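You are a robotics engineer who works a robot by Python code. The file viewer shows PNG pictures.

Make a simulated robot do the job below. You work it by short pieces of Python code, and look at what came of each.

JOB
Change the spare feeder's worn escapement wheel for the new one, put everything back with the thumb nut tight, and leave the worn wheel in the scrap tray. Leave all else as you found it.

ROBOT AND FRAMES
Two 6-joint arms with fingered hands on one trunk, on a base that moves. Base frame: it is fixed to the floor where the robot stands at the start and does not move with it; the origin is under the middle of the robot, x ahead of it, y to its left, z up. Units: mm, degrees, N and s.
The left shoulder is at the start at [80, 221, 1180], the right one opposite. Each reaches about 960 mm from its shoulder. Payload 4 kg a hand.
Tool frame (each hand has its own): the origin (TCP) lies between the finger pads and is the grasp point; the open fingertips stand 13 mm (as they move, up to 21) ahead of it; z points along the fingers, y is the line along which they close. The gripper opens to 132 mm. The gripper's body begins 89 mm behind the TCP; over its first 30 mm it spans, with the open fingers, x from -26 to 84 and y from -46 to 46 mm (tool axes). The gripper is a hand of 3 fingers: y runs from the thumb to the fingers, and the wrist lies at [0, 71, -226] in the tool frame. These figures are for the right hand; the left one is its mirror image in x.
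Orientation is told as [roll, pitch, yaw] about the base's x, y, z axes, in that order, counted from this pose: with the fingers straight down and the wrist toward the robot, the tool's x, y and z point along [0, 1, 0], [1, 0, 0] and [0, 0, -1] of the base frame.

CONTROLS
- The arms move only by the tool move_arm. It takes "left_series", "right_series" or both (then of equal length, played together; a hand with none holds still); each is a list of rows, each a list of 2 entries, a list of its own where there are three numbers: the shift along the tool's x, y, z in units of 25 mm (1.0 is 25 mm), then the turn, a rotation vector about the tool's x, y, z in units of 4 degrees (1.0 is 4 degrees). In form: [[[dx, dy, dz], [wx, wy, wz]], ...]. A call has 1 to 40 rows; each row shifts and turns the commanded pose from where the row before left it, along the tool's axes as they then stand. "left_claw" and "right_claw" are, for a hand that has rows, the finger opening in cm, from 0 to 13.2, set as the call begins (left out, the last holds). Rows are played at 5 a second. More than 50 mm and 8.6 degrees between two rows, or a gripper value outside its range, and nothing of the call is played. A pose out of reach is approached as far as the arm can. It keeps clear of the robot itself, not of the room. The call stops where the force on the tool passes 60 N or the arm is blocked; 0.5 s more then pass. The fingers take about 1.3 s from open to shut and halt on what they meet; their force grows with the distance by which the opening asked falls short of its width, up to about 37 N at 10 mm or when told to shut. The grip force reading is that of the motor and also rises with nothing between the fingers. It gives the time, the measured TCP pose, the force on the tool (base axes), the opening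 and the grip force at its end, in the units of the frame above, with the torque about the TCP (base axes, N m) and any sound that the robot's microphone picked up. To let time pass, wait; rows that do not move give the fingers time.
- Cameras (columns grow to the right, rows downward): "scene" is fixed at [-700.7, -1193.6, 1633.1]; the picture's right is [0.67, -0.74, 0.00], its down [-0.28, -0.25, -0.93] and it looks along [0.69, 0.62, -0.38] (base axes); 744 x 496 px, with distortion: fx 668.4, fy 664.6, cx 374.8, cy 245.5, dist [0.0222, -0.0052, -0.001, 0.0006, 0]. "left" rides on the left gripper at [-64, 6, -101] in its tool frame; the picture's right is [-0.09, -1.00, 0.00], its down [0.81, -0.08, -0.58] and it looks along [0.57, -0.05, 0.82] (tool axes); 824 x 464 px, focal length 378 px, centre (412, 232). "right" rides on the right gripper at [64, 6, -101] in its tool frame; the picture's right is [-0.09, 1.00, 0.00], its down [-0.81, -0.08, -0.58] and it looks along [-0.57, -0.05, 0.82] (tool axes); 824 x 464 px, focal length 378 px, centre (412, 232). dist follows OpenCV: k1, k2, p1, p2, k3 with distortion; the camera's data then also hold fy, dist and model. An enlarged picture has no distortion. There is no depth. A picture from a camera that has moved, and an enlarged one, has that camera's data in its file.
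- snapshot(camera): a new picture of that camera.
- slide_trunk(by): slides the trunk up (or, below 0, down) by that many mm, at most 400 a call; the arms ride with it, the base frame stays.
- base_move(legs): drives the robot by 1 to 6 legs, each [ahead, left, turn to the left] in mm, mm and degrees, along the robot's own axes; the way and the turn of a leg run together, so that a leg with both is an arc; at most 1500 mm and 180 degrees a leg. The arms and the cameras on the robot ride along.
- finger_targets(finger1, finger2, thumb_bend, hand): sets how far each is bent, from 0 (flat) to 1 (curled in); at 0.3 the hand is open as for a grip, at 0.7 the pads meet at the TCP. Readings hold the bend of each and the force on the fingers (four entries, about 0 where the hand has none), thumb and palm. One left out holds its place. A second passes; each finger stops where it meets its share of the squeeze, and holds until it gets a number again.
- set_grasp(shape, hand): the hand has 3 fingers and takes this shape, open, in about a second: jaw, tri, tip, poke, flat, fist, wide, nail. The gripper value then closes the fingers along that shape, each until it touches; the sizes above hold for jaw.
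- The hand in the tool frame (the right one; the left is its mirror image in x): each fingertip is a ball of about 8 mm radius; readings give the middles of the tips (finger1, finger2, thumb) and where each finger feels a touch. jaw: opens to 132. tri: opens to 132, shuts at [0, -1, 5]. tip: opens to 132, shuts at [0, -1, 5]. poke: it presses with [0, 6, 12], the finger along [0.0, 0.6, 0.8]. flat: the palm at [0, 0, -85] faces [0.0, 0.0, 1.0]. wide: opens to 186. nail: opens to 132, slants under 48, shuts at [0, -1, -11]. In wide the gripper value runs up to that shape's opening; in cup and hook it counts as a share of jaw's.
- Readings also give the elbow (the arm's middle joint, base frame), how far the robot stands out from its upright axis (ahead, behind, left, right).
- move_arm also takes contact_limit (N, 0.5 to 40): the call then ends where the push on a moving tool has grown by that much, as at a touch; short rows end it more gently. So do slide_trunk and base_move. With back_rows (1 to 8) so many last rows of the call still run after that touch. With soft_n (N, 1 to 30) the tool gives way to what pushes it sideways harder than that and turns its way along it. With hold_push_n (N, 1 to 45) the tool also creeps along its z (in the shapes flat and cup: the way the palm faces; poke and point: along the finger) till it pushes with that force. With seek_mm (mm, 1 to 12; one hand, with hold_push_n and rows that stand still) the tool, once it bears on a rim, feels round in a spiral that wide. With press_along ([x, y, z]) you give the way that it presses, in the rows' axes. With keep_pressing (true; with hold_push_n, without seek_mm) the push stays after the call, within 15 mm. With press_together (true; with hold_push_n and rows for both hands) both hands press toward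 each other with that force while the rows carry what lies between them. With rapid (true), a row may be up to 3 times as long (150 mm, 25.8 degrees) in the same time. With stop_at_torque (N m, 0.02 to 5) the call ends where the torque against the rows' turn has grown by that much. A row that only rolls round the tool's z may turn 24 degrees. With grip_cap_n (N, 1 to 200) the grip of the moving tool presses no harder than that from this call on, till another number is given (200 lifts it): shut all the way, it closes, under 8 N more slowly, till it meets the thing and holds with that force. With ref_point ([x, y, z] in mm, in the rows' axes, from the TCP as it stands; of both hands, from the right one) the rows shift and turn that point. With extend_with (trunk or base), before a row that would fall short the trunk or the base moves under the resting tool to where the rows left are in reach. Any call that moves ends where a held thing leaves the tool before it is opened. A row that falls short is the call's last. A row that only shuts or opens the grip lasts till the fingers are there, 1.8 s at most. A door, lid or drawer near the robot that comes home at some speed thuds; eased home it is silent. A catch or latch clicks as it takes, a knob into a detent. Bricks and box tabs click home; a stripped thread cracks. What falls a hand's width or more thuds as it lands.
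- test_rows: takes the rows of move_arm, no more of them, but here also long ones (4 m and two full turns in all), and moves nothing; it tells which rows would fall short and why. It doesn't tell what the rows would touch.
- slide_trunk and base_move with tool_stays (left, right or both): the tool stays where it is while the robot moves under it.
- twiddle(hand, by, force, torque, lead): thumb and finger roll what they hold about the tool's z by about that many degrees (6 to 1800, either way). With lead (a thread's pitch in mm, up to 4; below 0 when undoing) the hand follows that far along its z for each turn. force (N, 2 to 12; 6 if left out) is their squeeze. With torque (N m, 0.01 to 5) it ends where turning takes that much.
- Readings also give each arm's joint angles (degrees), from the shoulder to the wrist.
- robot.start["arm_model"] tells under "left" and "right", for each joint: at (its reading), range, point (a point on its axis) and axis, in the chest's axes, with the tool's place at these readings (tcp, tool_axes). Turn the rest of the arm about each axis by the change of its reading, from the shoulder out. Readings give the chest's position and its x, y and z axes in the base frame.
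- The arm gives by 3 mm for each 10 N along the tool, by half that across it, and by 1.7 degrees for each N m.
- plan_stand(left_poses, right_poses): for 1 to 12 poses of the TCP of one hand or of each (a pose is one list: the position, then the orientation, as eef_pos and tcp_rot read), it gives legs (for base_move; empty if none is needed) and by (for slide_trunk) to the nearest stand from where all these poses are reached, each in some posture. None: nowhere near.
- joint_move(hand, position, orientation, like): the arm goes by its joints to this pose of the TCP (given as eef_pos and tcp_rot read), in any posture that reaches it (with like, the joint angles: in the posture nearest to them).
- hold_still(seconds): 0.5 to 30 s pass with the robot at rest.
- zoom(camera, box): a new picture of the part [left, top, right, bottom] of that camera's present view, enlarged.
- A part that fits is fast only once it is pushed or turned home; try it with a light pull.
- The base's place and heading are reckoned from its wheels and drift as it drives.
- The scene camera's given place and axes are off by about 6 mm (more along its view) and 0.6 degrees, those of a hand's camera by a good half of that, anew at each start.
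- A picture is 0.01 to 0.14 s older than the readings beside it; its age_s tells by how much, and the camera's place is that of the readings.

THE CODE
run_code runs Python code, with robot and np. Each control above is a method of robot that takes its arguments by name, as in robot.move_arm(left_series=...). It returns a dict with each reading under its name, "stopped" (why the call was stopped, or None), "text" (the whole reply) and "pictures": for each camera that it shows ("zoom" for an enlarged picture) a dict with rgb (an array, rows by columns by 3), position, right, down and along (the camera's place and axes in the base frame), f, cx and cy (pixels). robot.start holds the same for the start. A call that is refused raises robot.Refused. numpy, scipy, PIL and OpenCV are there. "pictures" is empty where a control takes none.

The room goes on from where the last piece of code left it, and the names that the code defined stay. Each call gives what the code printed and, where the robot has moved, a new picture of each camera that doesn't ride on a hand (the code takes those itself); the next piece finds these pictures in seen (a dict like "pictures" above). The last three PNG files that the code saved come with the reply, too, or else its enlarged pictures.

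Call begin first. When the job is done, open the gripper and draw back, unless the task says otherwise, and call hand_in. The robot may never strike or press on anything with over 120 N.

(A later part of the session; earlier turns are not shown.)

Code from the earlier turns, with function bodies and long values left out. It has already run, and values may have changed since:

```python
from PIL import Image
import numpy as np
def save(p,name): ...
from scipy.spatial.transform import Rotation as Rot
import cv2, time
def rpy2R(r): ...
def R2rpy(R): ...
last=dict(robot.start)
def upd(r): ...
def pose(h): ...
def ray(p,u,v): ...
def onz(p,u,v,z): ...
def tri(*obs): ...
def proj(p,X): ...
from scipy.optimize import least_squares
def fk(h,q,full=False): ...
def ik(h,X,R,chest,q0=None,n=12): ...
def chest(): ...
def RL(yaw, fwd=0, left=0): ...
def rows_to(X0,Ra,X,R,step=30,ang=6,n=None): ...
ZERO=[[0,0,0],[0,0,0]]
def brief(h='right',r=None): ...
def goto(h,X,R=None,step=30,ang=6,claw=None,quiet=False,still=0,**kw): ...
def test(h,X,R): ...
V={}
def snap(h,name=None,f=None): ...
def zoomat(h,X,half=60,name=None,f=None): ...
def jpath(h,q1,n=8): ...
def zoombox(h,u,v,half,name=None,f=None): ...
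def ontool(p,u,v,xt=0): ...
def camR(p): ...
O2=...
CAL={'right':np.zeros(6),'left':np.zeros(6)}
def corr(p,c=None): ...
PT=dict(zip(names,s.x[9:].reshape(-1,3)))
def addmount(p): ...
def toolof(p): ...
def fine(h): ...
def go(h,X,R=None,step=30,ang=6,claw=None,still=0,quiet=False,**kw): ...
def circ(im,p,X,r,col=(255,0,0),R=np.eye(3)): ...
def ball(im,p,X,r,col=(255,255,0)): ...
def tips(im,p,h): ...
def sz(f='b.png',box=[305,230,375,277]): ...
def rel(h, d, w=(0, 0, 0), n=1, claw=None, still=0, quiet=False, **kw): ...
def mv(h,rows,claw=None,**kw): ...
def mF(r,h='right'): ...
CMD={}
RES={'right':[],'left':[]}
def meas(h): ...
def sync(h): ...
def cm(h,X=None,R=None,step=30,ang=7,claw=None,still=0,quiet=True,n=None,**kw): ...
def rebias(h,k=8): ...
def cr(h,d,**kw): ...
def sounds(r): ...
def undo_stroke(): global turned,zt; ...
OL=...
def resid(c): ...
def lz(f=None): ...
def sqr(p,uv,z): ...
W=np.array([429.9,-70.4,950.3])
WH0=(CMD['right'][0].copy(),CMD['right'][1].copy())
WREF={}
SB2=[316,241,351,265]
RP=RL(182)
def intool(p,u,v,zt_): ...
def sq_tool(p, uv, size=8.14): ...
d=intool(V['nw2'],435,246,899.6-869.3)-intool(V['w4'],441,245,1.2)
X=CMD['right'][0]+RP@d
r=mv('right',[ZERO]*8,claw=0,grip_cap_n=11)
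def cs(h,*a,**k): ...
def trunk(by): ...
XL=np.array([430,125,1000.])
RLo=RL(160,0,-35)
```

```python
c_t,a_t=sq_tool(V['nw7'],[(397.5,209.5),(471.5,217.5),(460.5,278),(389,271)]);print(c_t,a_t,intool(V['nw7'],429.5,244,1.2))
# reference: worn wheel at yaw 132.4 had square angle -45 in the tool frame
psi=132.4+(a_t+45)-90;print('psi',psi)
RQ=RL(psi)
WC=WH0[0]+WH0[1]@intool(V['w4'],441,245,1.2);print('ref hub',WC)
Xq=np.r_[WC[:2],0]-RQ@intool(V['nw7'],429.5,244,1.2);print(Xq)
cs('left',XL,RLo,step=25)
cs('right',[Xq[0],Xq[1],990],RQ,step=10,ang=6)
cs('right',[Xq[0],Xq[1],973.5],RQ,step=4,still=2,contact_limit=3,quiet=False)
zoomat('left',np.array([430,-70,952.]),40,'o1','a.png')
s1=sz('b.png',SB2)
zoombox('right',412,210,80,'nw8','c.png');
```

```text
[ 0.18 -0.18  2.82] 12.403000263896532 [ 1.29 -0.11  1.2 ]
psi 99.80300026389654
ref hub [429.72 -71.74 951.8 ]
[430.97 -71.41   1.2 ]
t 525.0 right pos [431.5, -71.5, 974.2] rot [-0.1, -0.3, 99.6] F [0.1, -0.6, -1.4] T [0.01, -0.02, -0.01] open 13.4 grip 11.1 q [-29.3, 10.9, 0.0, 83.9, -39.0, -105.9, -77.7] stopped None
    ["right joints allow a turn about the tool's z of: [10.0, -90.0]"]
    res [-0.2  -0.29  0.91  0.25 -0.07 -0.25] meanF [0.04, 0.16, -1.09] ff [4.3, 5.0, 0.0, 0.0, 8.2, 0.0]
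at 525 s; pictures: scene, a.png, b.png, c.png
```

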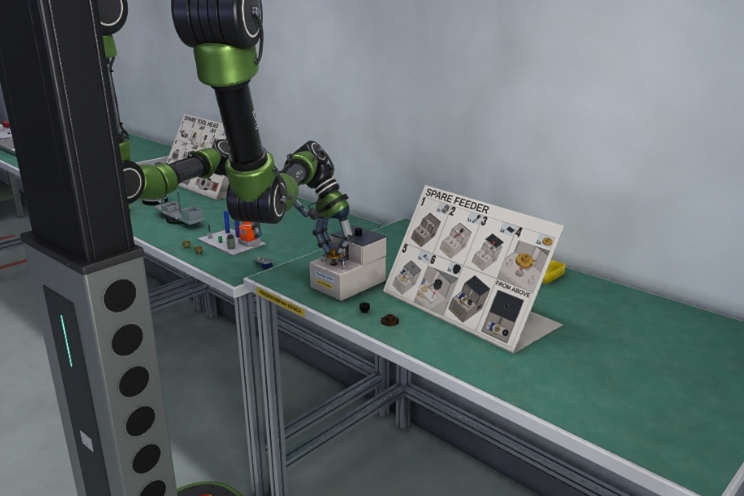

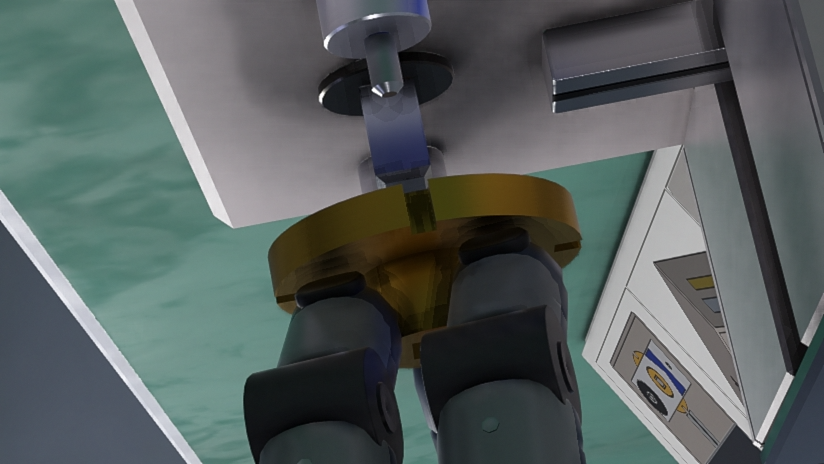

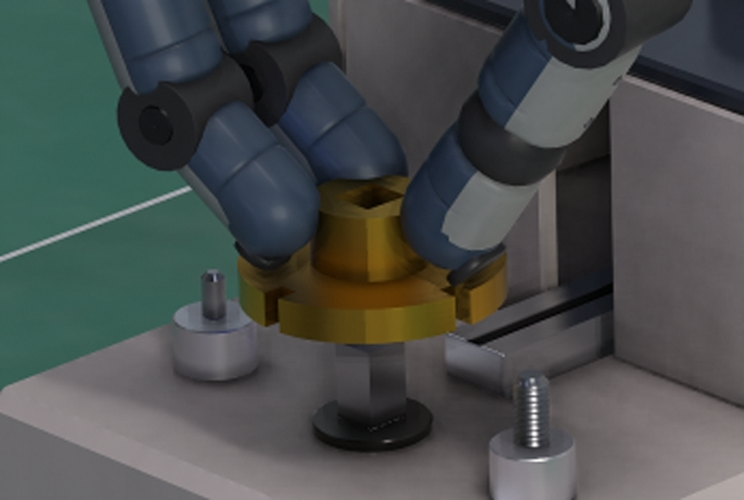

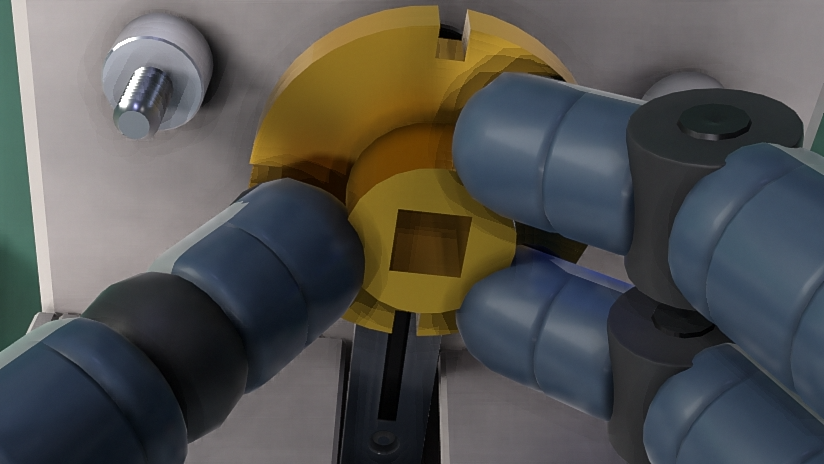

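```python
def ony(p,u,v,y):
    o,d=ray(p,u,v);return o+d*(y-o[1])/d[1]
p=corr(V['o1'])
a=ony(p,386,84,-70.4);b=ony(p,424.5,246,-70.4);c=ony(p,402,177,-70.4);print(a,c,b)
im=V['o1']['rgb'].copy()
circ(im,p,a,9);
for z in (a[2]+22.3,a[2]+28): circ(im,p,[a[0],a[1],z],21)
cv2.line(im,tuple(proj(p,a).round().astype(int).tolist()),tuple(proj(p,a+[0,0,40]).round().astype(int).tolist()),(0,255,0),1)
Image.fromarray(im).save('a.png')
```

```text
[427.71 -70.4  929.25] [427.49 -70.4  943.84] [428.81 -70.4  954.66]
at 525 s; pictures: a.png
```

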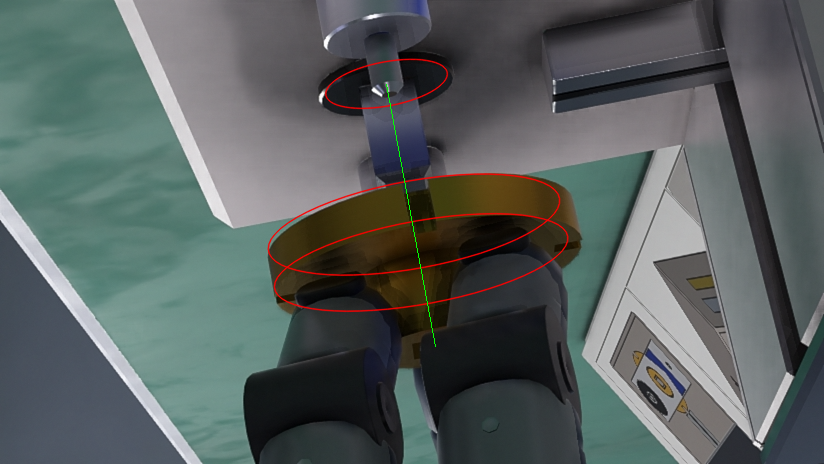

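```python
cs('right',CMD['right'][0]+[-1.1,-1.1,-4],step=1.5,still=2,contact_limit=3,quiet=False)
z=zoomat('left',np.array([430,-70,952.]),40,'o2');p=corr(z);im=z['rgb'].copy()
for zz in (a[2]+18.3,a[2]+24): circ(im,p,[a[0],a[1],zz],22)
Image.fromarray(im).save('a.png')
s1=sz('b.png',SB2)
```

```text
t 526.2 right pos [429.2, -72.0, 970.7] rot [-0.1, -0.3, 99.6] F [0.4, 0.3, -0.8] T [-0.02, 0.0, 0.0] open 13.4 grip 10.9 q [-29.3, 10.7, 0.0, 83.5, -38.9, -105.5, -77.3] stopped None
    ["right joints allow a turn about the tool's z of: [20.0, -90.0]"]
    res [-0.41  0.86  1.45  0.3  -0.07 -0.19] meanF [0.03, 0.3, -0.69] ff [4.2, 5.0, 0.1, 0.0, 8.1, 0.0]
at 526 s; pictures: scene, a.png, b.png
```

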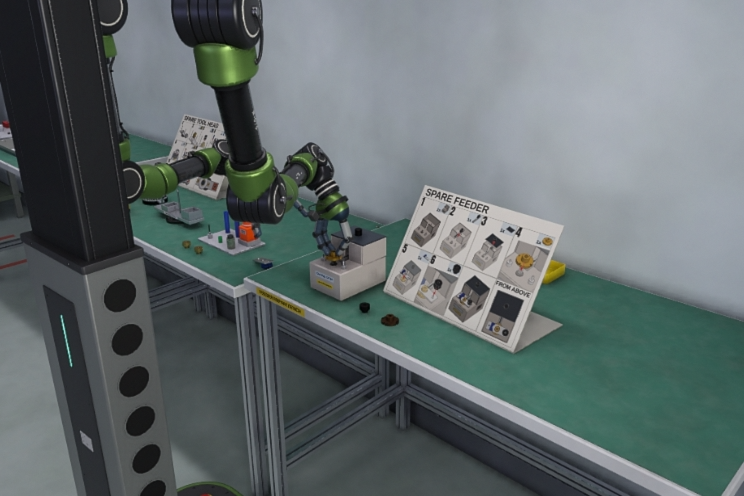

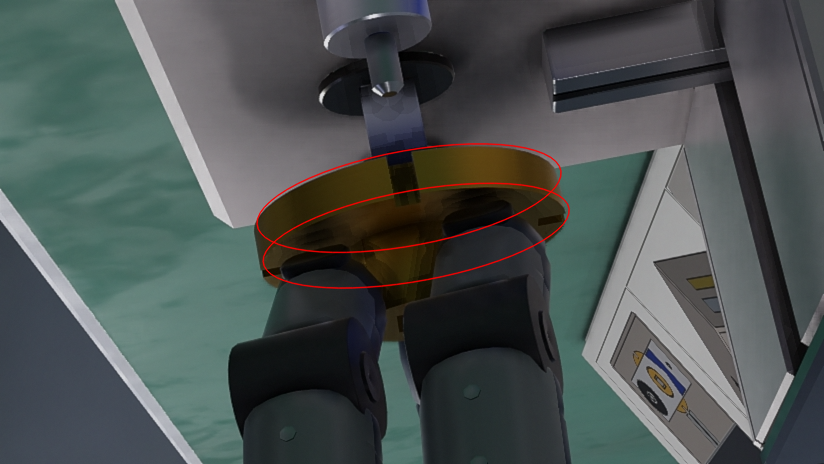

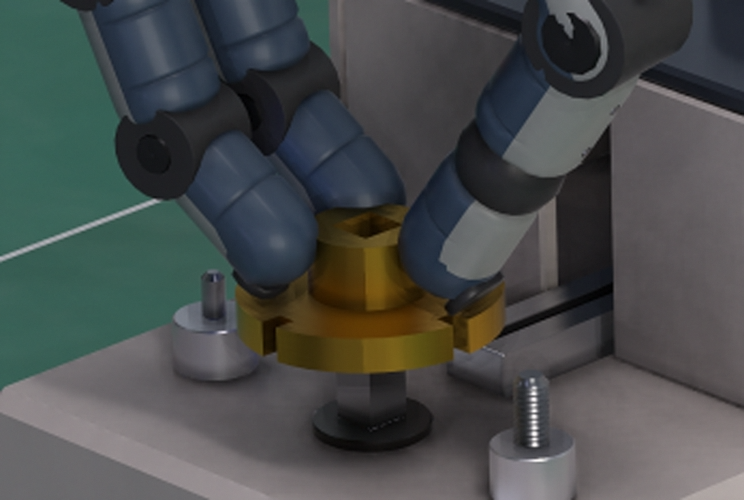

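```python
r=cm('right',CMD['right'][0]+[0.35,-0.1,-8],step=0.8,still=2,contact_limit=3,quiet=False)
if not r['stopped']:
    r=cm('right',CMD['right'][0]+[0,0,-14],step=0.8,still=2,contact_limit=3.5,quiet=False)
print(mF(r),meas('right')[0])
zoomat('left',np.array([430,-70,945.]),40,'o3','a.png')
sz('b.png',SB2);zoombox('right',412,210,80,'nw9','c.png');
```

```text
t 529.0 right pos [429.7, -71.0, 962.9] rot [-0.1, -0.3, 99.6] F [0.0, 1.3, -1.3] T [0.05, 0.0, 0.0] open 13.4 grip 10.6 q [-29.3, 10.8, 0.0, 82.0, -38.6, -104.4, -76.5] stopped None
    ["right joints allow a turn about the tool's z of: [20.0, -90.0]"]
    res [-0.23  1.5   1.01  0.19 -0.03 -0.17] meanF [0.38, 1.72, -0.75] ff [5.0, 5.6, 0.1, 0.0, 7.9, 0.1]
t 532.9 right pos [430.5, -70.3, 952.3] rot [-0.1, -0.3, 99.6] F [-0.8, 1.1, -0.7] T [-0.02, 0.0, -0.02] open 13.3 grip 11.1 q [-29.3, 11.0, 0.0, 80.1, -38.3, -103.1, -75.3] stopped stopped in row 17 (right hand): the force on the tool changed by as much as was asked; the commanded pose now lies on the row's line, as far along as the tool got
    ["right joints allow a turn about the tool's z of: [20.0, -90.0]", "stopped in row 17 (right hand): the force on the tool changed by as much as was asked; the commanded pose now lies on the row's line, as far along as the tool got"]
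[-0.8  1.1 -0.7] [430.01 -70.39 952.46]
at 533 s; pictures: scene, a.png, b.png, c.png
```

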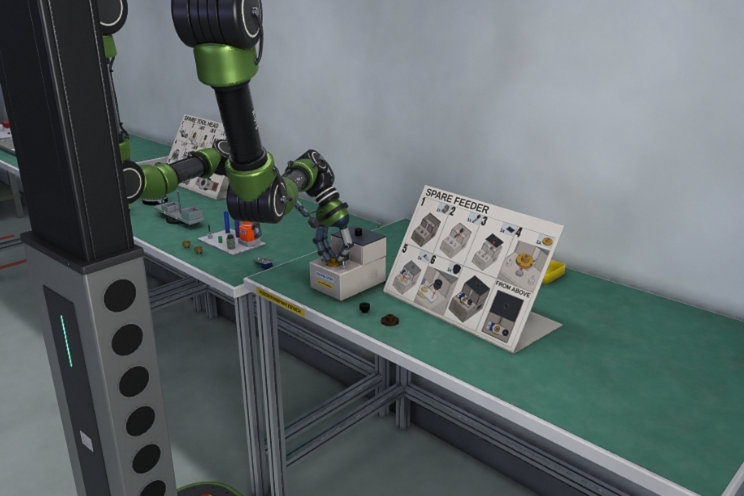

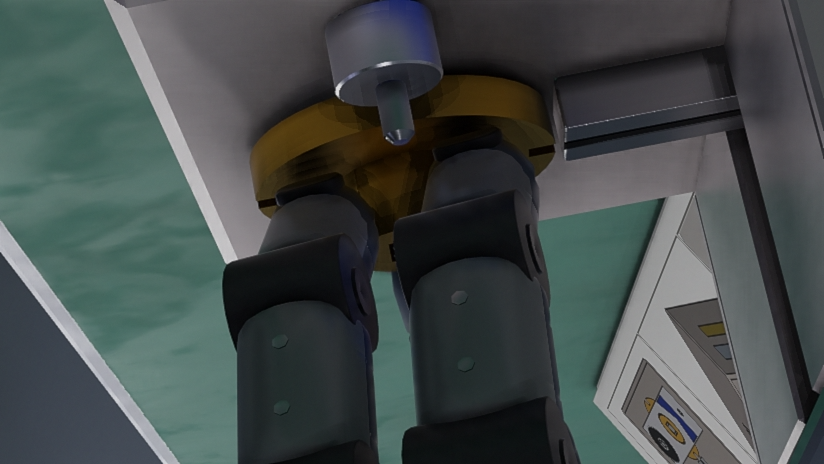

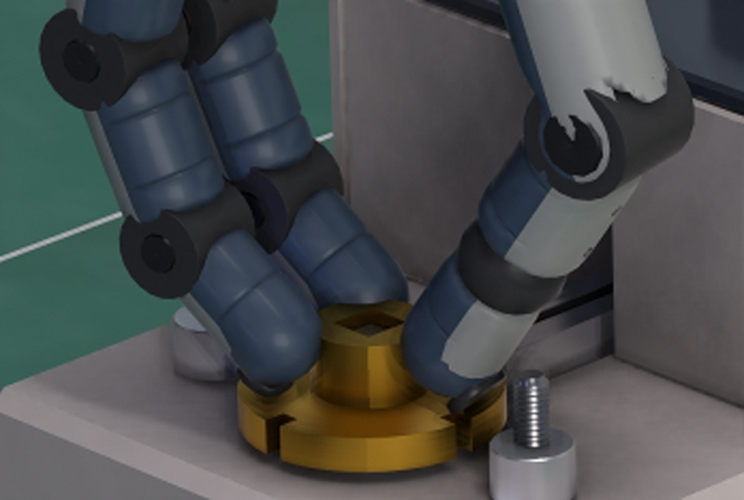

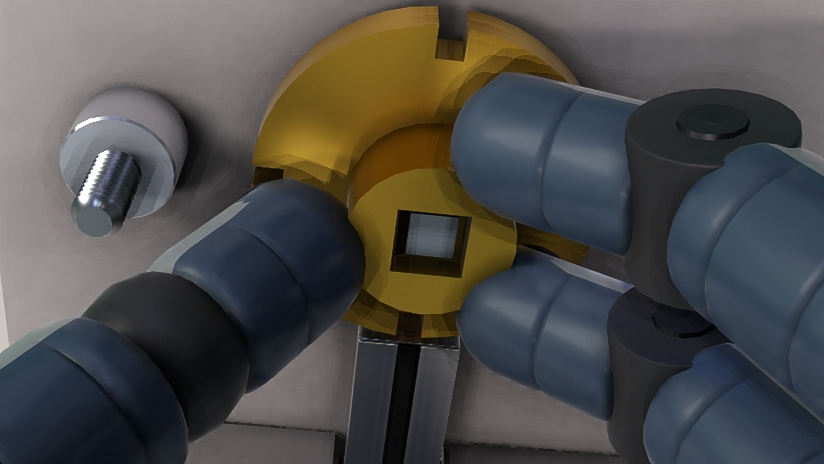

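```python
mv('right',[ZERO]*3,claw=2.0)
cs('right',CMD['right'][0]+[0,0,25],step=4)
cs('right',[430,-72,1030],RL(132.5),step=10,claw=3.2,still=2)
zoomat('right',W,70,'seated','a.png')
s1=sz('b.png',SB2);Image.fromarray(np.hstack([WREF[0][1]['rgb'],s1['rgb']])).save('b.png')
zoomat('left',np.array([430,-70,945.]),40,'o4','c.png');
```

```text
at 538 s; pictures: scene, a.png, b.png, c.png
```

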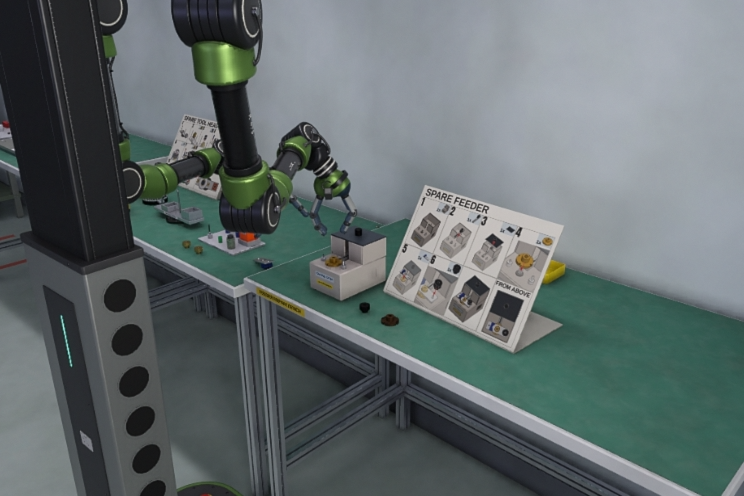

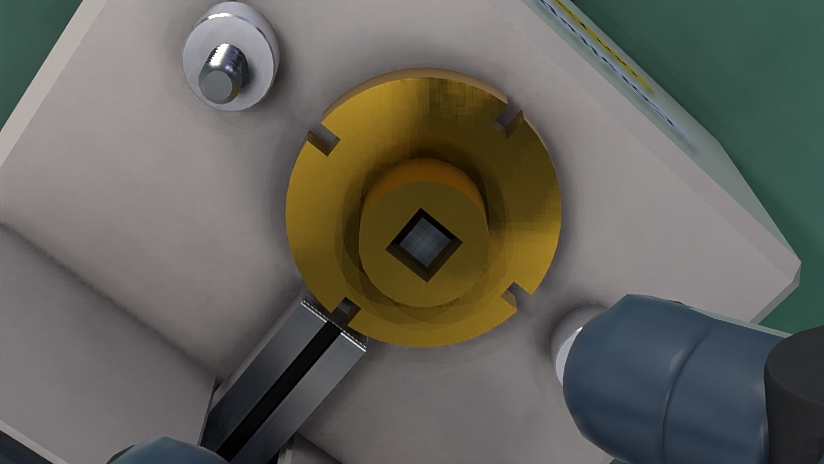

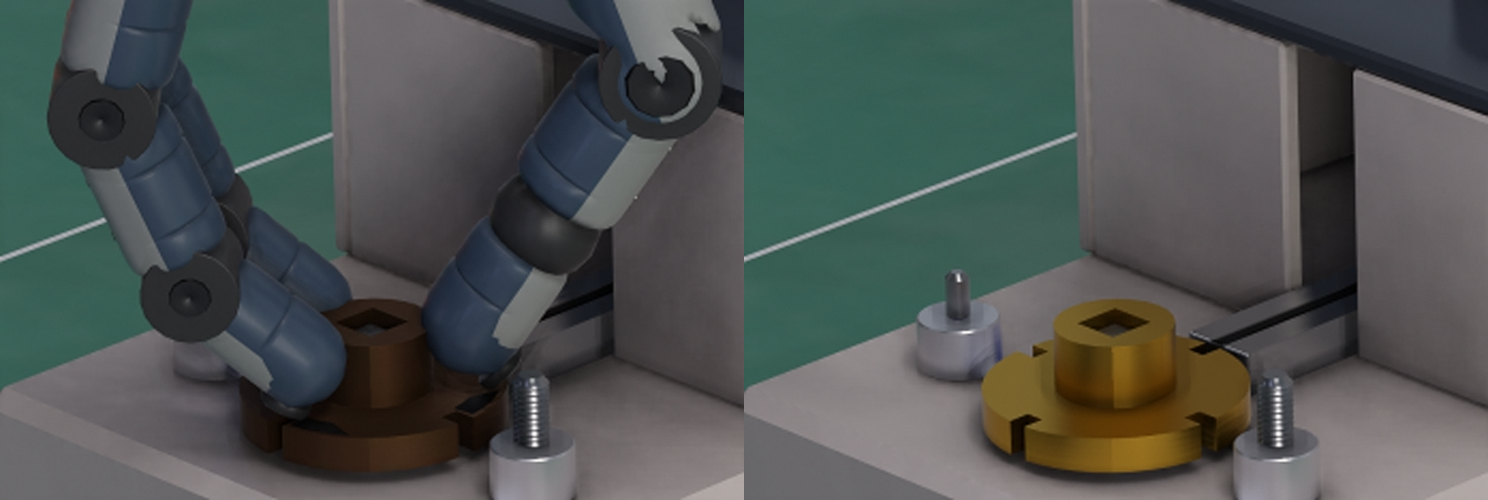

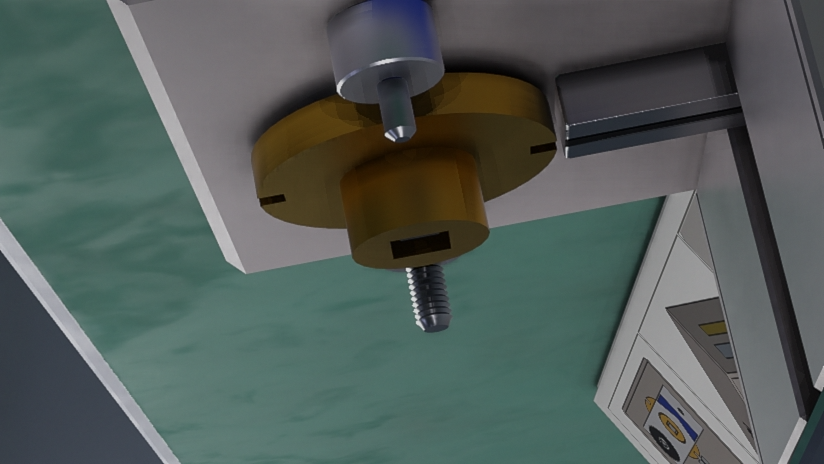

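```python
cp=lambda n:corr(V[n])
PC={'F1':tri((cp('pd1'),305,103),(cp('ld3'),440,127)),'F2':tri((cp('pd1'),408,59),(cp('ld3'),470,121)),
'B1':tri((cp('pd1'),421,418),(cp('pd2'),552,273)),'B2':tri((cp('pd1'),525,378),(cp('pd2'),648,256)),
'hole':tri((cp('pd1'),415.5,239.5),(cp('pd2'),579.5,115.5)),'small':tri((cp('pd1'),461,365),(cp('pd2'),596,235))}
for k,v in PC.items(): print(k,v)
print('nb bench corner',tri((cp('ld2'),372,245),(cp('ld3'),355,265)))
print('base plate of tool',tri((cp('ld2'),361,11),(cp('ld3'),393,55)))
print('main bench corner',tri((cp('ld2'),407,311),(cp('ld3'),381,332)))
s=sz('a.png',[245,250,285,277])
```

```text
F1 (array([491.32, 348.56, 801.4 ]), [0.42, 0.42])
F2 (array([521.57, 339.9 , 798.68]), [0.37, 0.37])
B1 (array([465.44, 259.05, 824.04]), [0.5, 0.5])
B2 (array([495.54, 250.35, 824.64]), [0.53, 0.53])
hole (array([493.65, 299.46, 812.72]), [0.4, 0.4])
small (array([483.19, 264.15, 822.73]), [0.4, 0.4])
nb bench corner (array([340.31, 246.99, 801.43]), [0.79, 0.79])
base plate of tool (array([476.83, 426.97, 801.93]), [0.66, 0.66])
main bench corner (array([338.12, 179.34, 847.22]), [0.37, 0.37])
at 538 s; pictures: a.png
```

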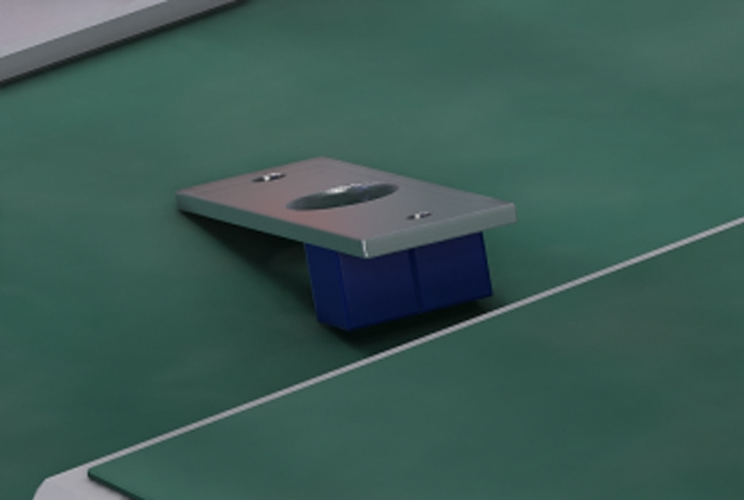

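```python
def Rax(y,z):
    y=np.array(y,float);z=np.array(z,float);z/=np.linalg.norm(z);y-=z*(y@z);y/=np.linalg.norm(y);return np.array([np.cross(y,z),y,z]).T
def track(h,q0,X0,Ra,X,R,n=6,c=None):
    c=chest() if c is None else c
    rv=Rot.from_matrix(Ra.T@R).as_rotvec();q=q0
    for a in np.linspace(0,1,n+1)[1:]:
        s=ik(h,X0+(np.array(X)-X0)*a,Ra@Rot.from_rotvec(rv*a).as_matrix(),c,q0=q,n=1)
        if not s: print('  FAIL at',a);return None
        q=s[0];p=fk(h,q,True)[2];print('  ',round(a,2),q.round(0),'wr',(p[5]+c).round(),'el',(p[3]+c).round())
    return q
u=np.array([0.27,0.93,-0.25]);u/=np.linalg.norm(u)
yL=np.array([-0.96,0.28,0]);RPK=Rax(yL,np.cross(-u,yL));print(RPK)
XPK=np.array([489,286,820.])
RLH=Rax([-1,0,0],[0,-1,0]);RRH=Rax([0,0,1],[0,1,0]);XH=np.array([440,70,1080.])
print('left');q=track('left',last['left_joint angles'],*CMD['left'],XPK+[0,0,120],RPK,3)
q=track('left',q,XPK+[0,0,120],RPK,XPK,RPK,2)
q=track('left',q,XPK,RPK,np.array([460,200,1040]),RPK,2)
q=track('left',q,np.array([460,200,1040]),RPK,XH,RLH,6)
print('right');q=track('right',last['right_joint angles'],*CMD['right'],XH+[0,-60,10],RRH,8)
if q is not None: q=track('right',q,XH+[0,-60,10],RRH,np.array([431,-44,985.]),RL(87.5),8)
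```

```text
[[-0.27 -0.96 -0.07]
 [-0.93  0.28 -0.24]
 [ 0.25  0.   -0.97]]
left
   0.33 [ 13.  -1.   0.  93.  48. -64. 148.] wr [ 387.  305. 1170.] el [  53.  228. 1196.]
   0.67 [ 16.   4.   0.  87.  42. -65. 145.] wr [ 412.  333. 1166.] el [  83.  238. 1200.]
   1.0 [ 19.   9.   0.  79.  36. -64. 141.] wr [ 437.  360. 1158.] el [ 114.  251. 1207.]
   0.5 [ 19.  11.   0.  66.  40. -55. 133.] wr [ 437.  360. 1098.] el [ 129.  256. 1212.]
   1.0 [ 19.  17.   0.  46.  48. -45. 121.] wr [ 437.  360. 1038.] el [ 163.  268. 1225.]
   0.5 [ 14.   5.   0.  82.  34. -60. 146.] wr [ 422.  317. 1148.] el [  92.  237. 1201.]
   1.0 [  8.   2.   0. 105.  27. -74. 161.] wr [ 408.  274. 1258.] el [  72.  228. 1198.]
   0.17 [ 11.   2.   0. 102.  38. -74. 164.] wr [ 407.  296. 1246.] el [  73.  230. 1198.]
   0.33 [ 14.   2.   0.  99.  49. -73. 167.] wr [ 404.  313. 1224.] el [  71.  232. 1198.]
   0.5 [ 15.   1.   0.  95.  60. -71. 168.] wr [ 399.  323. 1195.] el [  67.  233. 1197.]
   0.67 [ 16.   0.   0.  90.  71. -69. 168.] wr [ 391.  324. 1159.] el [  61.  231. 1197.]
   0.83 [ 15.  -1.   0.  84.  83. -66. 167.] wr [ 381.  315. 1120.] el [  56.  229. 1196.]
   1.0 [ 12.  -1.   0.  78.  97. -63. 165.] wr [ 369.  296. 1080.] el [  53.  227. 1196.]
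right
   0.12 [ -24.    6.    0.  101.  -27.  -96. -109.] wr [ 403.  -50. 1272.] el [  95. -189. 1203.]
   0.25 [ -19.    7.    0.  102.  -16.  -98. -106.] wr [ 420.  -82. 1279.] el [ 103. -193. 1204.]
   0.38 [ -15.    8.    0.  101.   -5.  -99. -103.] wr [ 434. -114. 1277.] el [ 109. -199. 1205.]
   0.5 [ -10.    8.    0.   99.    7.  -99. -100.] wr [ 444. -145. 1267.] el [ 111. -205. 1206.]
   0.62 [ -7.   8.   0.  96.  18. -98. -97.] wr [ 450. -172. 1249.] el [ 111. -211. 1205.]
   0.75 [ -4.   7.   0.  92.  29. -95. -94.] wr [ 451. -193. 1224.] el [ 109. -216. 1205.]
   0.88 [ -2.   7.   0.  88.  39. -93. -92.] wr [ 448. -208. 1194.] el [ 104. -219. 1204.]
   1.0 [ -1.   6.   0.  84.  50. -89. -90.] wr [ 440. -216. 1161.] el [  98. -220. 1202.]
   0.12 [ -2.   5.   0.  89.  39. -92. -85.] wr [ 438. -204. 1190.] el [  95. -218. 1202.]
   0.25 [ -5.   5.   0.  93.  28. -95. -81.] wr [ 437. -185. 1215.] el [  94. -215. 1202.]
   0.38 [ -9.   6.   0.  96.  16. -99. -77.] wr [ 436. -159. 1235.] el [  97. -210. 1202.]
   0.5 [ -13.    7.    0.   97.    5. -103.  -75.] wr [ 435. -127. 1247.] el [ 102. -203. 1204.]
   0.62 [ -18.    8.    0.   96.   -6. -106.  -72.] wr [ 434.  -90. 1251.] el [ 109. -194. 1206.]
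   0.75 [ -22.   10.    0.   93.  -17. -110.  -70.] wr [ 434.  -52. 1247.] el [ 118. -182. 1209.]
   0.88 [ -27.   12.    0.   87.  -27. -112.  -68.] wr [ 434.  -12. 1233.] el [ 128. -168. 1214.]
   1.0 [ -31.   15.    0.   79.  -36. -115.  -66.] wr [ 434.   27. 1211.] el [ 139. -151. 1220.]
at 538 s; pictures: none, as the robot has not moved
```

```python
cs('right',[420,-120,1080],RL(132.5,0,10),step=20)
cs('left',[450,250,1060],RL(160,0,-15),step=20)
cs('left',[500,420,1080],RL(160,5,15),step=20,still=2)
snap('left','nb1','a.png')
cs('left',[470,290,1000],RL(163,0,10),step=20,still=2)
snap('left','nb2','b.png')
s=sz('c.png',[190,180,290,270]);V['snb']=s
```

```text
at 546 s; pictures: scene, a.png, b.png, c.png
```

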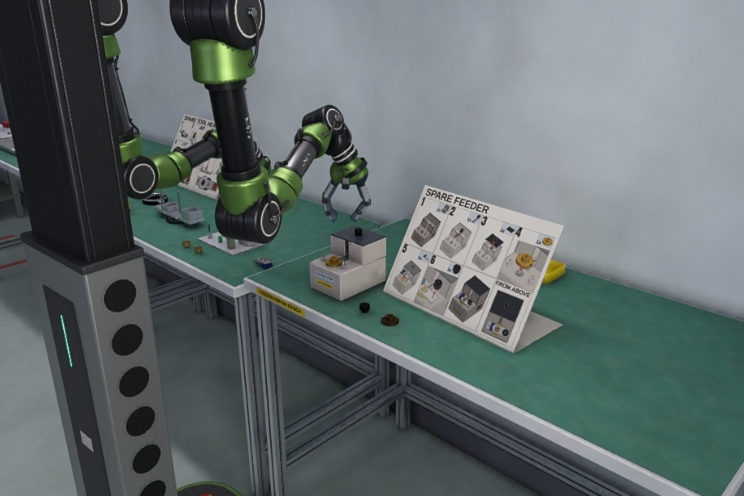

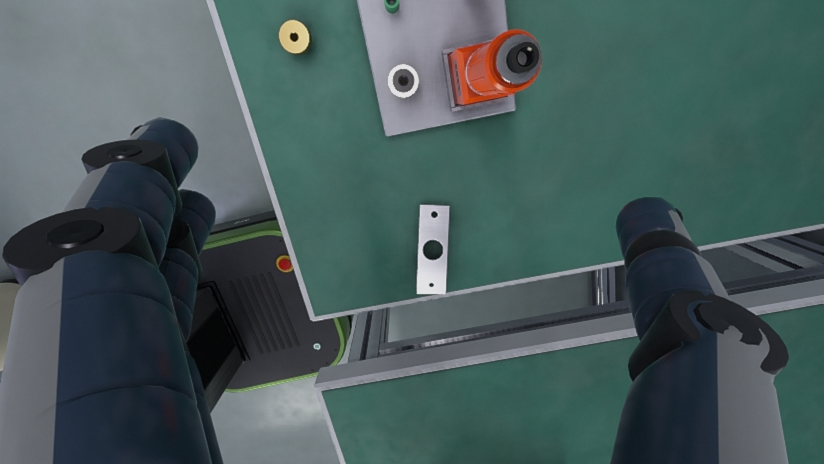

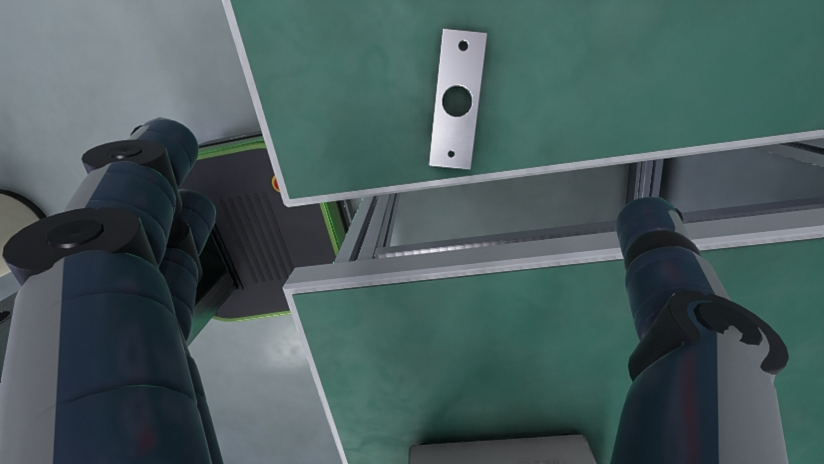

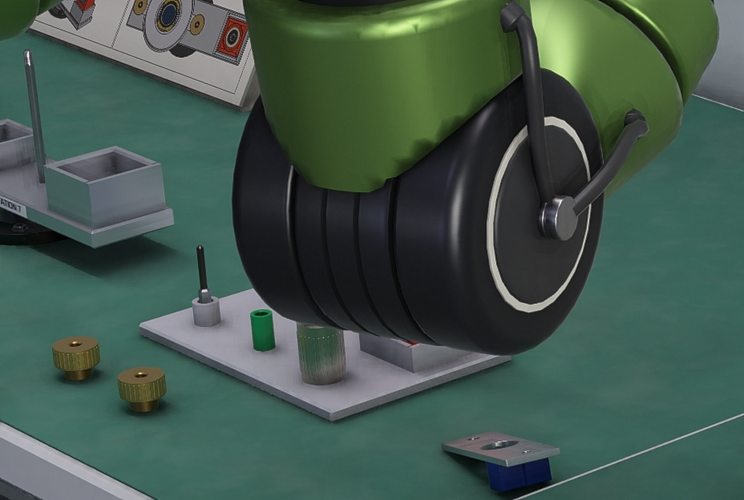

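```python
print(onz(cp('nb1'),453,112,808),onz(cp('nb1'),515,103,808))
zoombox('left',457,100,80,'pd3','a.png')
upd(robot.set_grasp(shape='jaw',hand='left'))
cs('left',[489,288,900],RPK,step=15,claw=4.6,still=4,contact_limit=5)
zoomat('left',np.array([493,299,818.]),90,'pd4','b.png');snap('left',f='c.png');
```

```text
[546.84 431.74 808.  ] [606.64 425.36 808.  ]
at 552 s; pictures: scene, a.png, b.png, c.png
```

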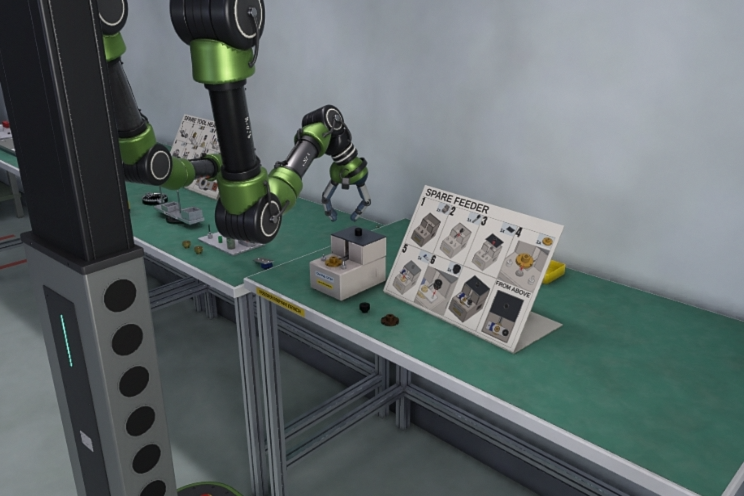

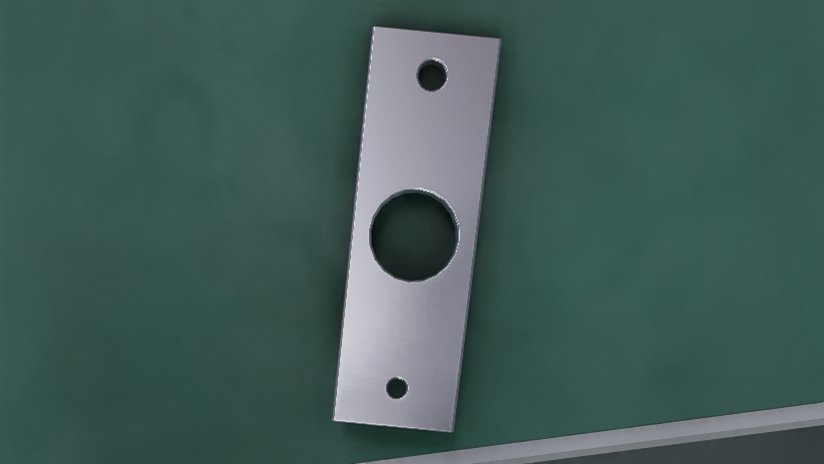

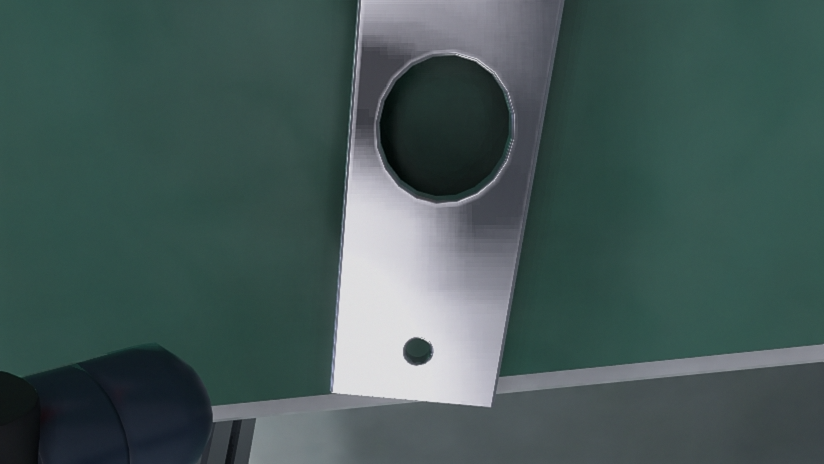

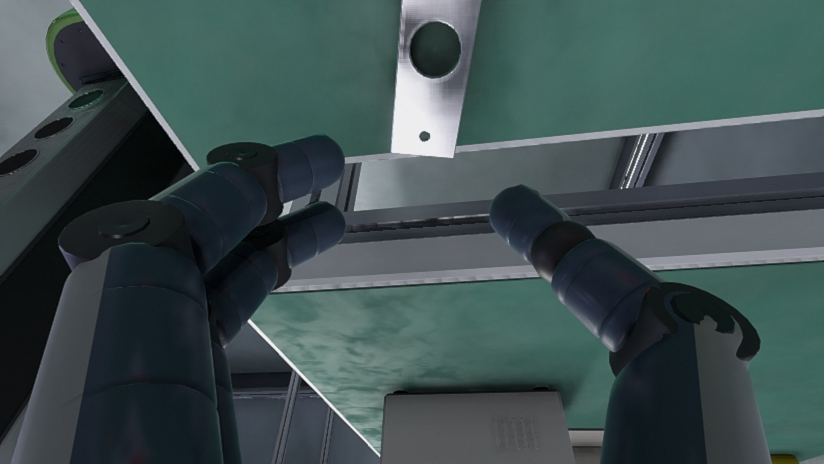

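```python
L_,W_=93.3,30.2
MP={'B1':(0,W_/2,0),'B2':(0,-W_/2,0),'F1':(-L_,W_/2,0),'F2':(-L_,-W_/2,0),'small':(-9.45,0,0),'hole':(-L_/2,0,0),'big':(-L_+9.45,0,0)}
def fitpose(obs,M,X0,R0_,w=None):
    def f(v):
        R=Rot.from_rotvec(v[3:]).as_matrix()@R0_;res=[]
        for p,o in obs:
            for k,uv in o.items(): res+=list(proj(p,v[:3]+R@np.array(M[k],float))-uv)
        return np.array(res)
    s=least_squares(f,np.r_[X0,0,0,0]);return s.x[:3],Rot.from_rotvec(s.x[3:]).as_matrix()@R0_,np.sqrt(np.mean(s.fun**2))
o3={'B1':(333,420),'B2':(454,432),'F1':(373,27),'F2':(501,39),'small':(397,388),'hole':(414.5,235),'big':(432,75)}
o4={'B1':(331,392),'B2':(492,407),'small':(418,351),'hole':(446,129)}
o1={'B1':(421,418),'B2':(525,378),'F1':(305,103),'F2':(408,59),'small':(461,365),'hole':(415.5,239.5),'big':(368.5,113.5)}
for obs in ([(cp('pd3'),o3)],[(cp('pd1'),o1)],[(cp('pd3'),o3),(cp('pd4'),o4)],[(cp('pd3'),o3),(cp('pd4'),o4),(cp('pd1'),o1)]):
    Xp,Rp,e=fitpose(obs,MP,[480,255,830],RPK);print(Xp,np.degrees(Rot.from_matrix(Rp@RPK.T).as_rotvec()),e)
print(np.array(RES['left'][-5:]))
```

```text
[482.3  257.04 837.75] [-3.24 -0.4   0.31] 0.5496341504829663
[479.67 257.16 837.78] [-1.04  0.54 -0.08] 0.36166489465331064
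[483.3  255.22 826.02] [ 0.18 -1.36  0.73] 3.460997913865413
[482.59 255.03 825.28] [ 1.6  -1.67  1.01] 4.881765120213868
[[-0.46  1.54 -0.24  0.2  -0.02  0.04]
 [-2.59 -0.11  0.17  0.41  0.07  0.15]
 [-1.18 -0.47  1.32  0.36 -0.03  0.05]
 [-0.71  0.15  0.51  0.37  0.18  0.21]
 [-0.54  1.02 -0.54  0.27 -0.07  0.03]]
at 552 s; pictures: none, as the robot has not moved
```

```python
k_=96/93.3;ctr=PT['hub'].copy()
PTs={k:ctr+(v-ctr)*k_ for k,v in PT.items()}
L_,W_=96.,31.1
MP={'B1':(0,W_/2,0),'B2':(0,-W_/2,0),'F1':(-L_,W_/2,0),'F2':(-L_,-W_/2,0),'small':(-9.7,0,0),'hole':(-L_/2,0,0),'big':(-L_+9.7,0,0)}
CALold={k:v.copy() for k,v in CAL.items()}
# joint fit: both mounts, a common shift of the feeder model, and a small pose error for each view
views_r=['a1','b1','c1'];views_l=['lp1','lp2','lp3'];views_p=[('pd1',o1),('pd3',o3),('pd4',o4)]
def resid(v):
    cr_,cl_,sh,sc=v[:6],v[6:12],v[12:15],v[15];pp=v[16:22];e=v[22:].reshape(-1,3);res=[];i=0
    for names_,O,c in ((views_r,O2,cr_),(views_l,OL,cl_)):
        for n in names_:
            p=corr(V[n],c);p['position']=p['position']+e[i];i+=1
            for k,o in O.items():
                if n in o: res+=list((proj(p,ctr+(PTs[k]-ctr)*sc+sh)-o[n])/1.5)
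    R=Rot.from_rotvec(pp[3:]).as_matrix()@RPK
    for n,o in views_p:
        p=corr(V[n],cl_);p['position']=p['position']+e[i];i+=1
        for k,uv in o.items(): res+=list((proj(p,pp[:3]+R@np.array(MP[k])*sc)-uv)/1.5)
    return np.r_[res,cr_[:3]/[3,3,5],cr_[3:]/.3,cl_[:3]/[3,3,5],cl_[3:]/.3,(sc-1)/.01,e.ravel()/.7]
s=least_squares(resid,np.r_[np.zeros(15),1,482,255,828,0,0,0,np.zeros(27)])
sd=np.sqrt(np.diag(np.linalg.inv(s.jac.T@s.jac)))
print('right',s.x[:6],sd[:6]);print('left',s.x[6:12],sd[6:12]);print('shift',s.x[12:15],sd[12:15],'scale',s.x[15]*96,sd[15]*96);print('plate',s.x[16:19],np.degrees(s.x[19:22]),sd[16:19]);print(np.sqrt(np.mean(s.fun**2)));print(s.x[22:].reshape(-1,3))
```

```text
right [-1.47 -1.86 -2.78  0.08 -0.1   0.06] [1.06 1.42 1.89 0.16 0.16 0.12]
left [-3.09  1.63  3.55  0.42  0.28 -0.07] [1.03 1.37 1.66 0.19 0.15 0.1 ]
shift [ 0.2   0.91 -3.25] [0.82 0.85 1.5 ] scale 95.95156654640915 0.6738551984193549
plate [482.92 256.55 826.45] [-0.45 -0.79  0.12] [1.02 1.02 1.68]
0.6518117402558605
[[ 0.16  0.56  0.28]
 [ 0.33  0.17  0.18]
 [-0.39 -0.74 -0.79]
 [-0.56  0.44  0.51]
 [ 0.47  0.22 -0.37]
 [-0.   -0.65  0.2 ]
 [ 0.38  0.18 -0.15]
 [-0.1   0.42 -0.14]
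 [-0.28 -0.6   0.29]]
at 552 s; pictures: none, as the robot has not moved
```

```python
CAL['right']=s.x[:6].copy();CAL['left']=s.x[6:12].copy()
PT2={k:ctr+(v-ctr)*s.x[15]+s.x[12:15] for k,v in PTs.items()}
Xp=s.x[16:19].copy();Rp=Rot.from_rotvec(s.x[19:22]).as_matrix()@RPK
print(rebias('left',4))
XG=Xp+Rp@[-31.5,0,1.2];print(XG)
RLH=RL(160,0,-90);RRH=Rax(RLH[:,0],-RLH[:,2]);XH=np.array([440,70,1080.])
upd(robot.set_grasp(shape='jaw',hand='right'))
cs('right',XH+[0,-90,0],RRH,step=15,ang=6,claw=2.6,still=3,quiet=False)
cs('left',XG+[0,0,16],Rp,step=8,claw=4.2,still=2,contact_limit=3,quiet=False)
z=zoombox('left',412,190,190,'pd5');im=z['rgb'].copy();tips(im,z,'left')
for k in MP: cv2.circle(im,tuple(proj(corr(z),Xp+Rp@np.array(MP[k])).round().astype(int).tolist()),2,(255,0,0),-1)
Image.fromarray(im).save('a.png');sz('b.png',[240,240,290,275]);
```

```text
[-1.26  0.15  0.36  0.35  0.04  0.11]
[491.44 285.49 817.3 ]
t 556.4 right pos [438.1, -21.3, 1079.6] rot [-88.5, -70.0, 178.7] F [0.3, -0.1, 0.1] T [0.02, -0.01, 0.0] open 27.3 grip 0.0 q [3.4, 2.1, 0.0, 86.1, 52.0, -79.0, -109.5] stopped None
    ["right joints allow a turn about the tool's z of: [60.0, -50.0]"]
    res [-1.85 -1.59 -0.01 -0.51  0.04  0.13] meanF [-0.03, 0.38, -0.15] ff [0.0, 0.0, 0.1, 0.1, 0.1, 0.1]
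t 559.7 left pos [492.6, 285.8, 831.8] rot [14.8, 0.9, 163.8] F [0.2, -0.3, -0.6] T [0.0, -0.02, 0.03] open 41.9 grip 0.1 q [19.4, 15.3, 0.0, 51.6, 46.7, -47.7, 123.4] stopped None
    ["left joints allow a turn about the tool's z of: [40.0, -30.0]"]
    res [ 0.62  1.03 -1.51 -0.08  0.11 -0.1 ] meanF [0.0, -0.06, -0.16] ff [0.0, 0.1, 0.0, 0.1, 0.0, 0.0]
at 560 s; pictures: scene, a.png, b.png
```

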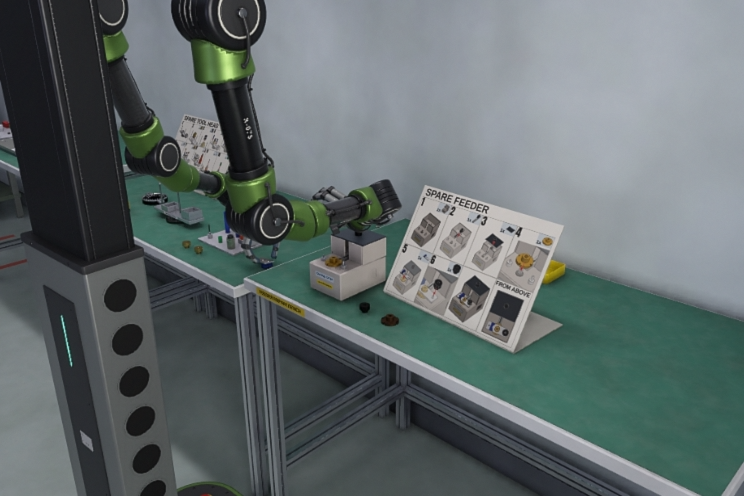

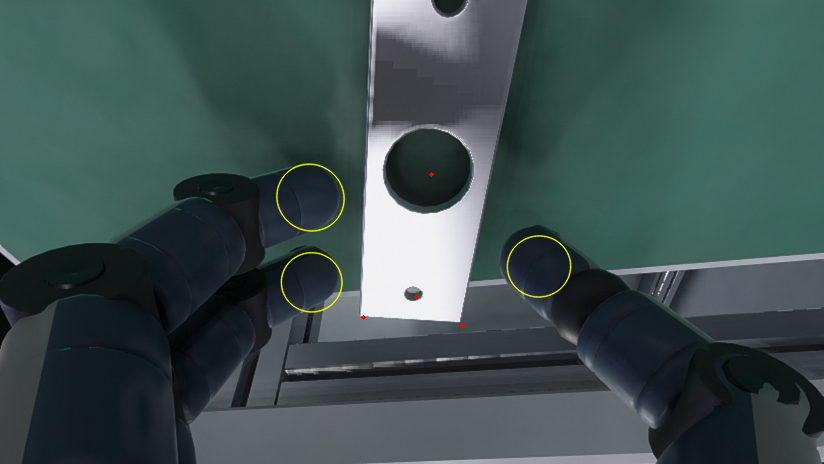

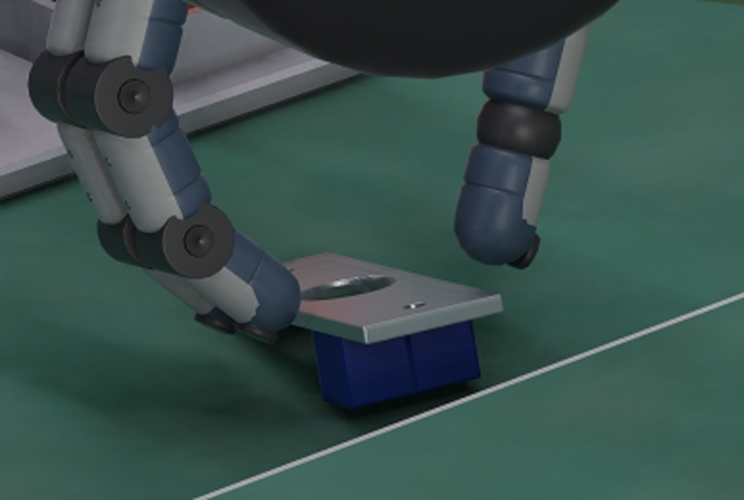

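```python
def camtool(p):
    # the corrected camera, expressed in the tool frame
    X,R=toolof(p);q=corr(p);o=dict(q);o['position']=R.T@(q['position']-X)
    for k in ('right','down','along'): o[k]=R.T@q[k]
    return o
o5={'B1':(360,316),'B2':(461.5,322),'small':(413.5,294),'hole':(428,169)}
def fitT(p,o,M,X0,Rf=np.eye(3)):
    s=least_squares(lambda v:np.concatenate([proj(p,v+Rf@np.array(M[k],float))-uv for k,uv in o.items()]),X0);return s.x,np.sqrt(np.mean(s.fun**2))
t,e=fitT(camtool(V['pd5']),o5,MP,[30,0,14]);print(t,e,'expected',Rp.T@(Xp-CMD['left'][0]))
XG2=CMD['left'][0]+Rp@(t+[-31.5,0,1.2]);print(XG2,XG)
cs('left',XG2+[0,0,5],Rp,step=2,still=2,contact_limit=2.5)
r=cm('left',XG2+[0,0,-1],Rp,step=0.7,still=3,contact_limit=2,quiet=False)
print(last['left_finger forces'],r.get('left_touch'))
z=zoombox('left',412,190,190,'pd6');im=z['rgb'].copy();tips(im,z,'left')
Image.fromarray(im).save('a.png');sz('b.png',[240,240,290,275]);
```

```text
[27.75  0.53 12.09] 0.5326350545046056 expected [27.44  0.25 14.28]
[491.21 285.82 819.49] [491.44 285.49 817.3 ]
t 564.0 left pos [491.4, 285.9, 818.6] rot [14.9, 0.7, 163.7] F [0.0, -0.7, 0.7] T [0.0, 0.03, 0.02] open 41.9 grip 0.1 q [19.4, 17.0, 0.0, 46.4, 49.1, -45.3, 119.8] stopped None
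    ["left joints allow a turn about the tool's z of: [30.0, -30.0]"]
    res [ 0.03  0.36  0.24 -0.1   0.21 -0.11] meanF [-0.24, -0.32, 1.01] ff [1.1, 0.0, 0.1, 0.1, 0.0, 0.1]
[1.1, 0.0, 0.1, 0.1, 0.0, 0.1] [[-16.9, 28.2, 14.9], None, None]
at 564 s; pictures: scene, a.png, b.png
```

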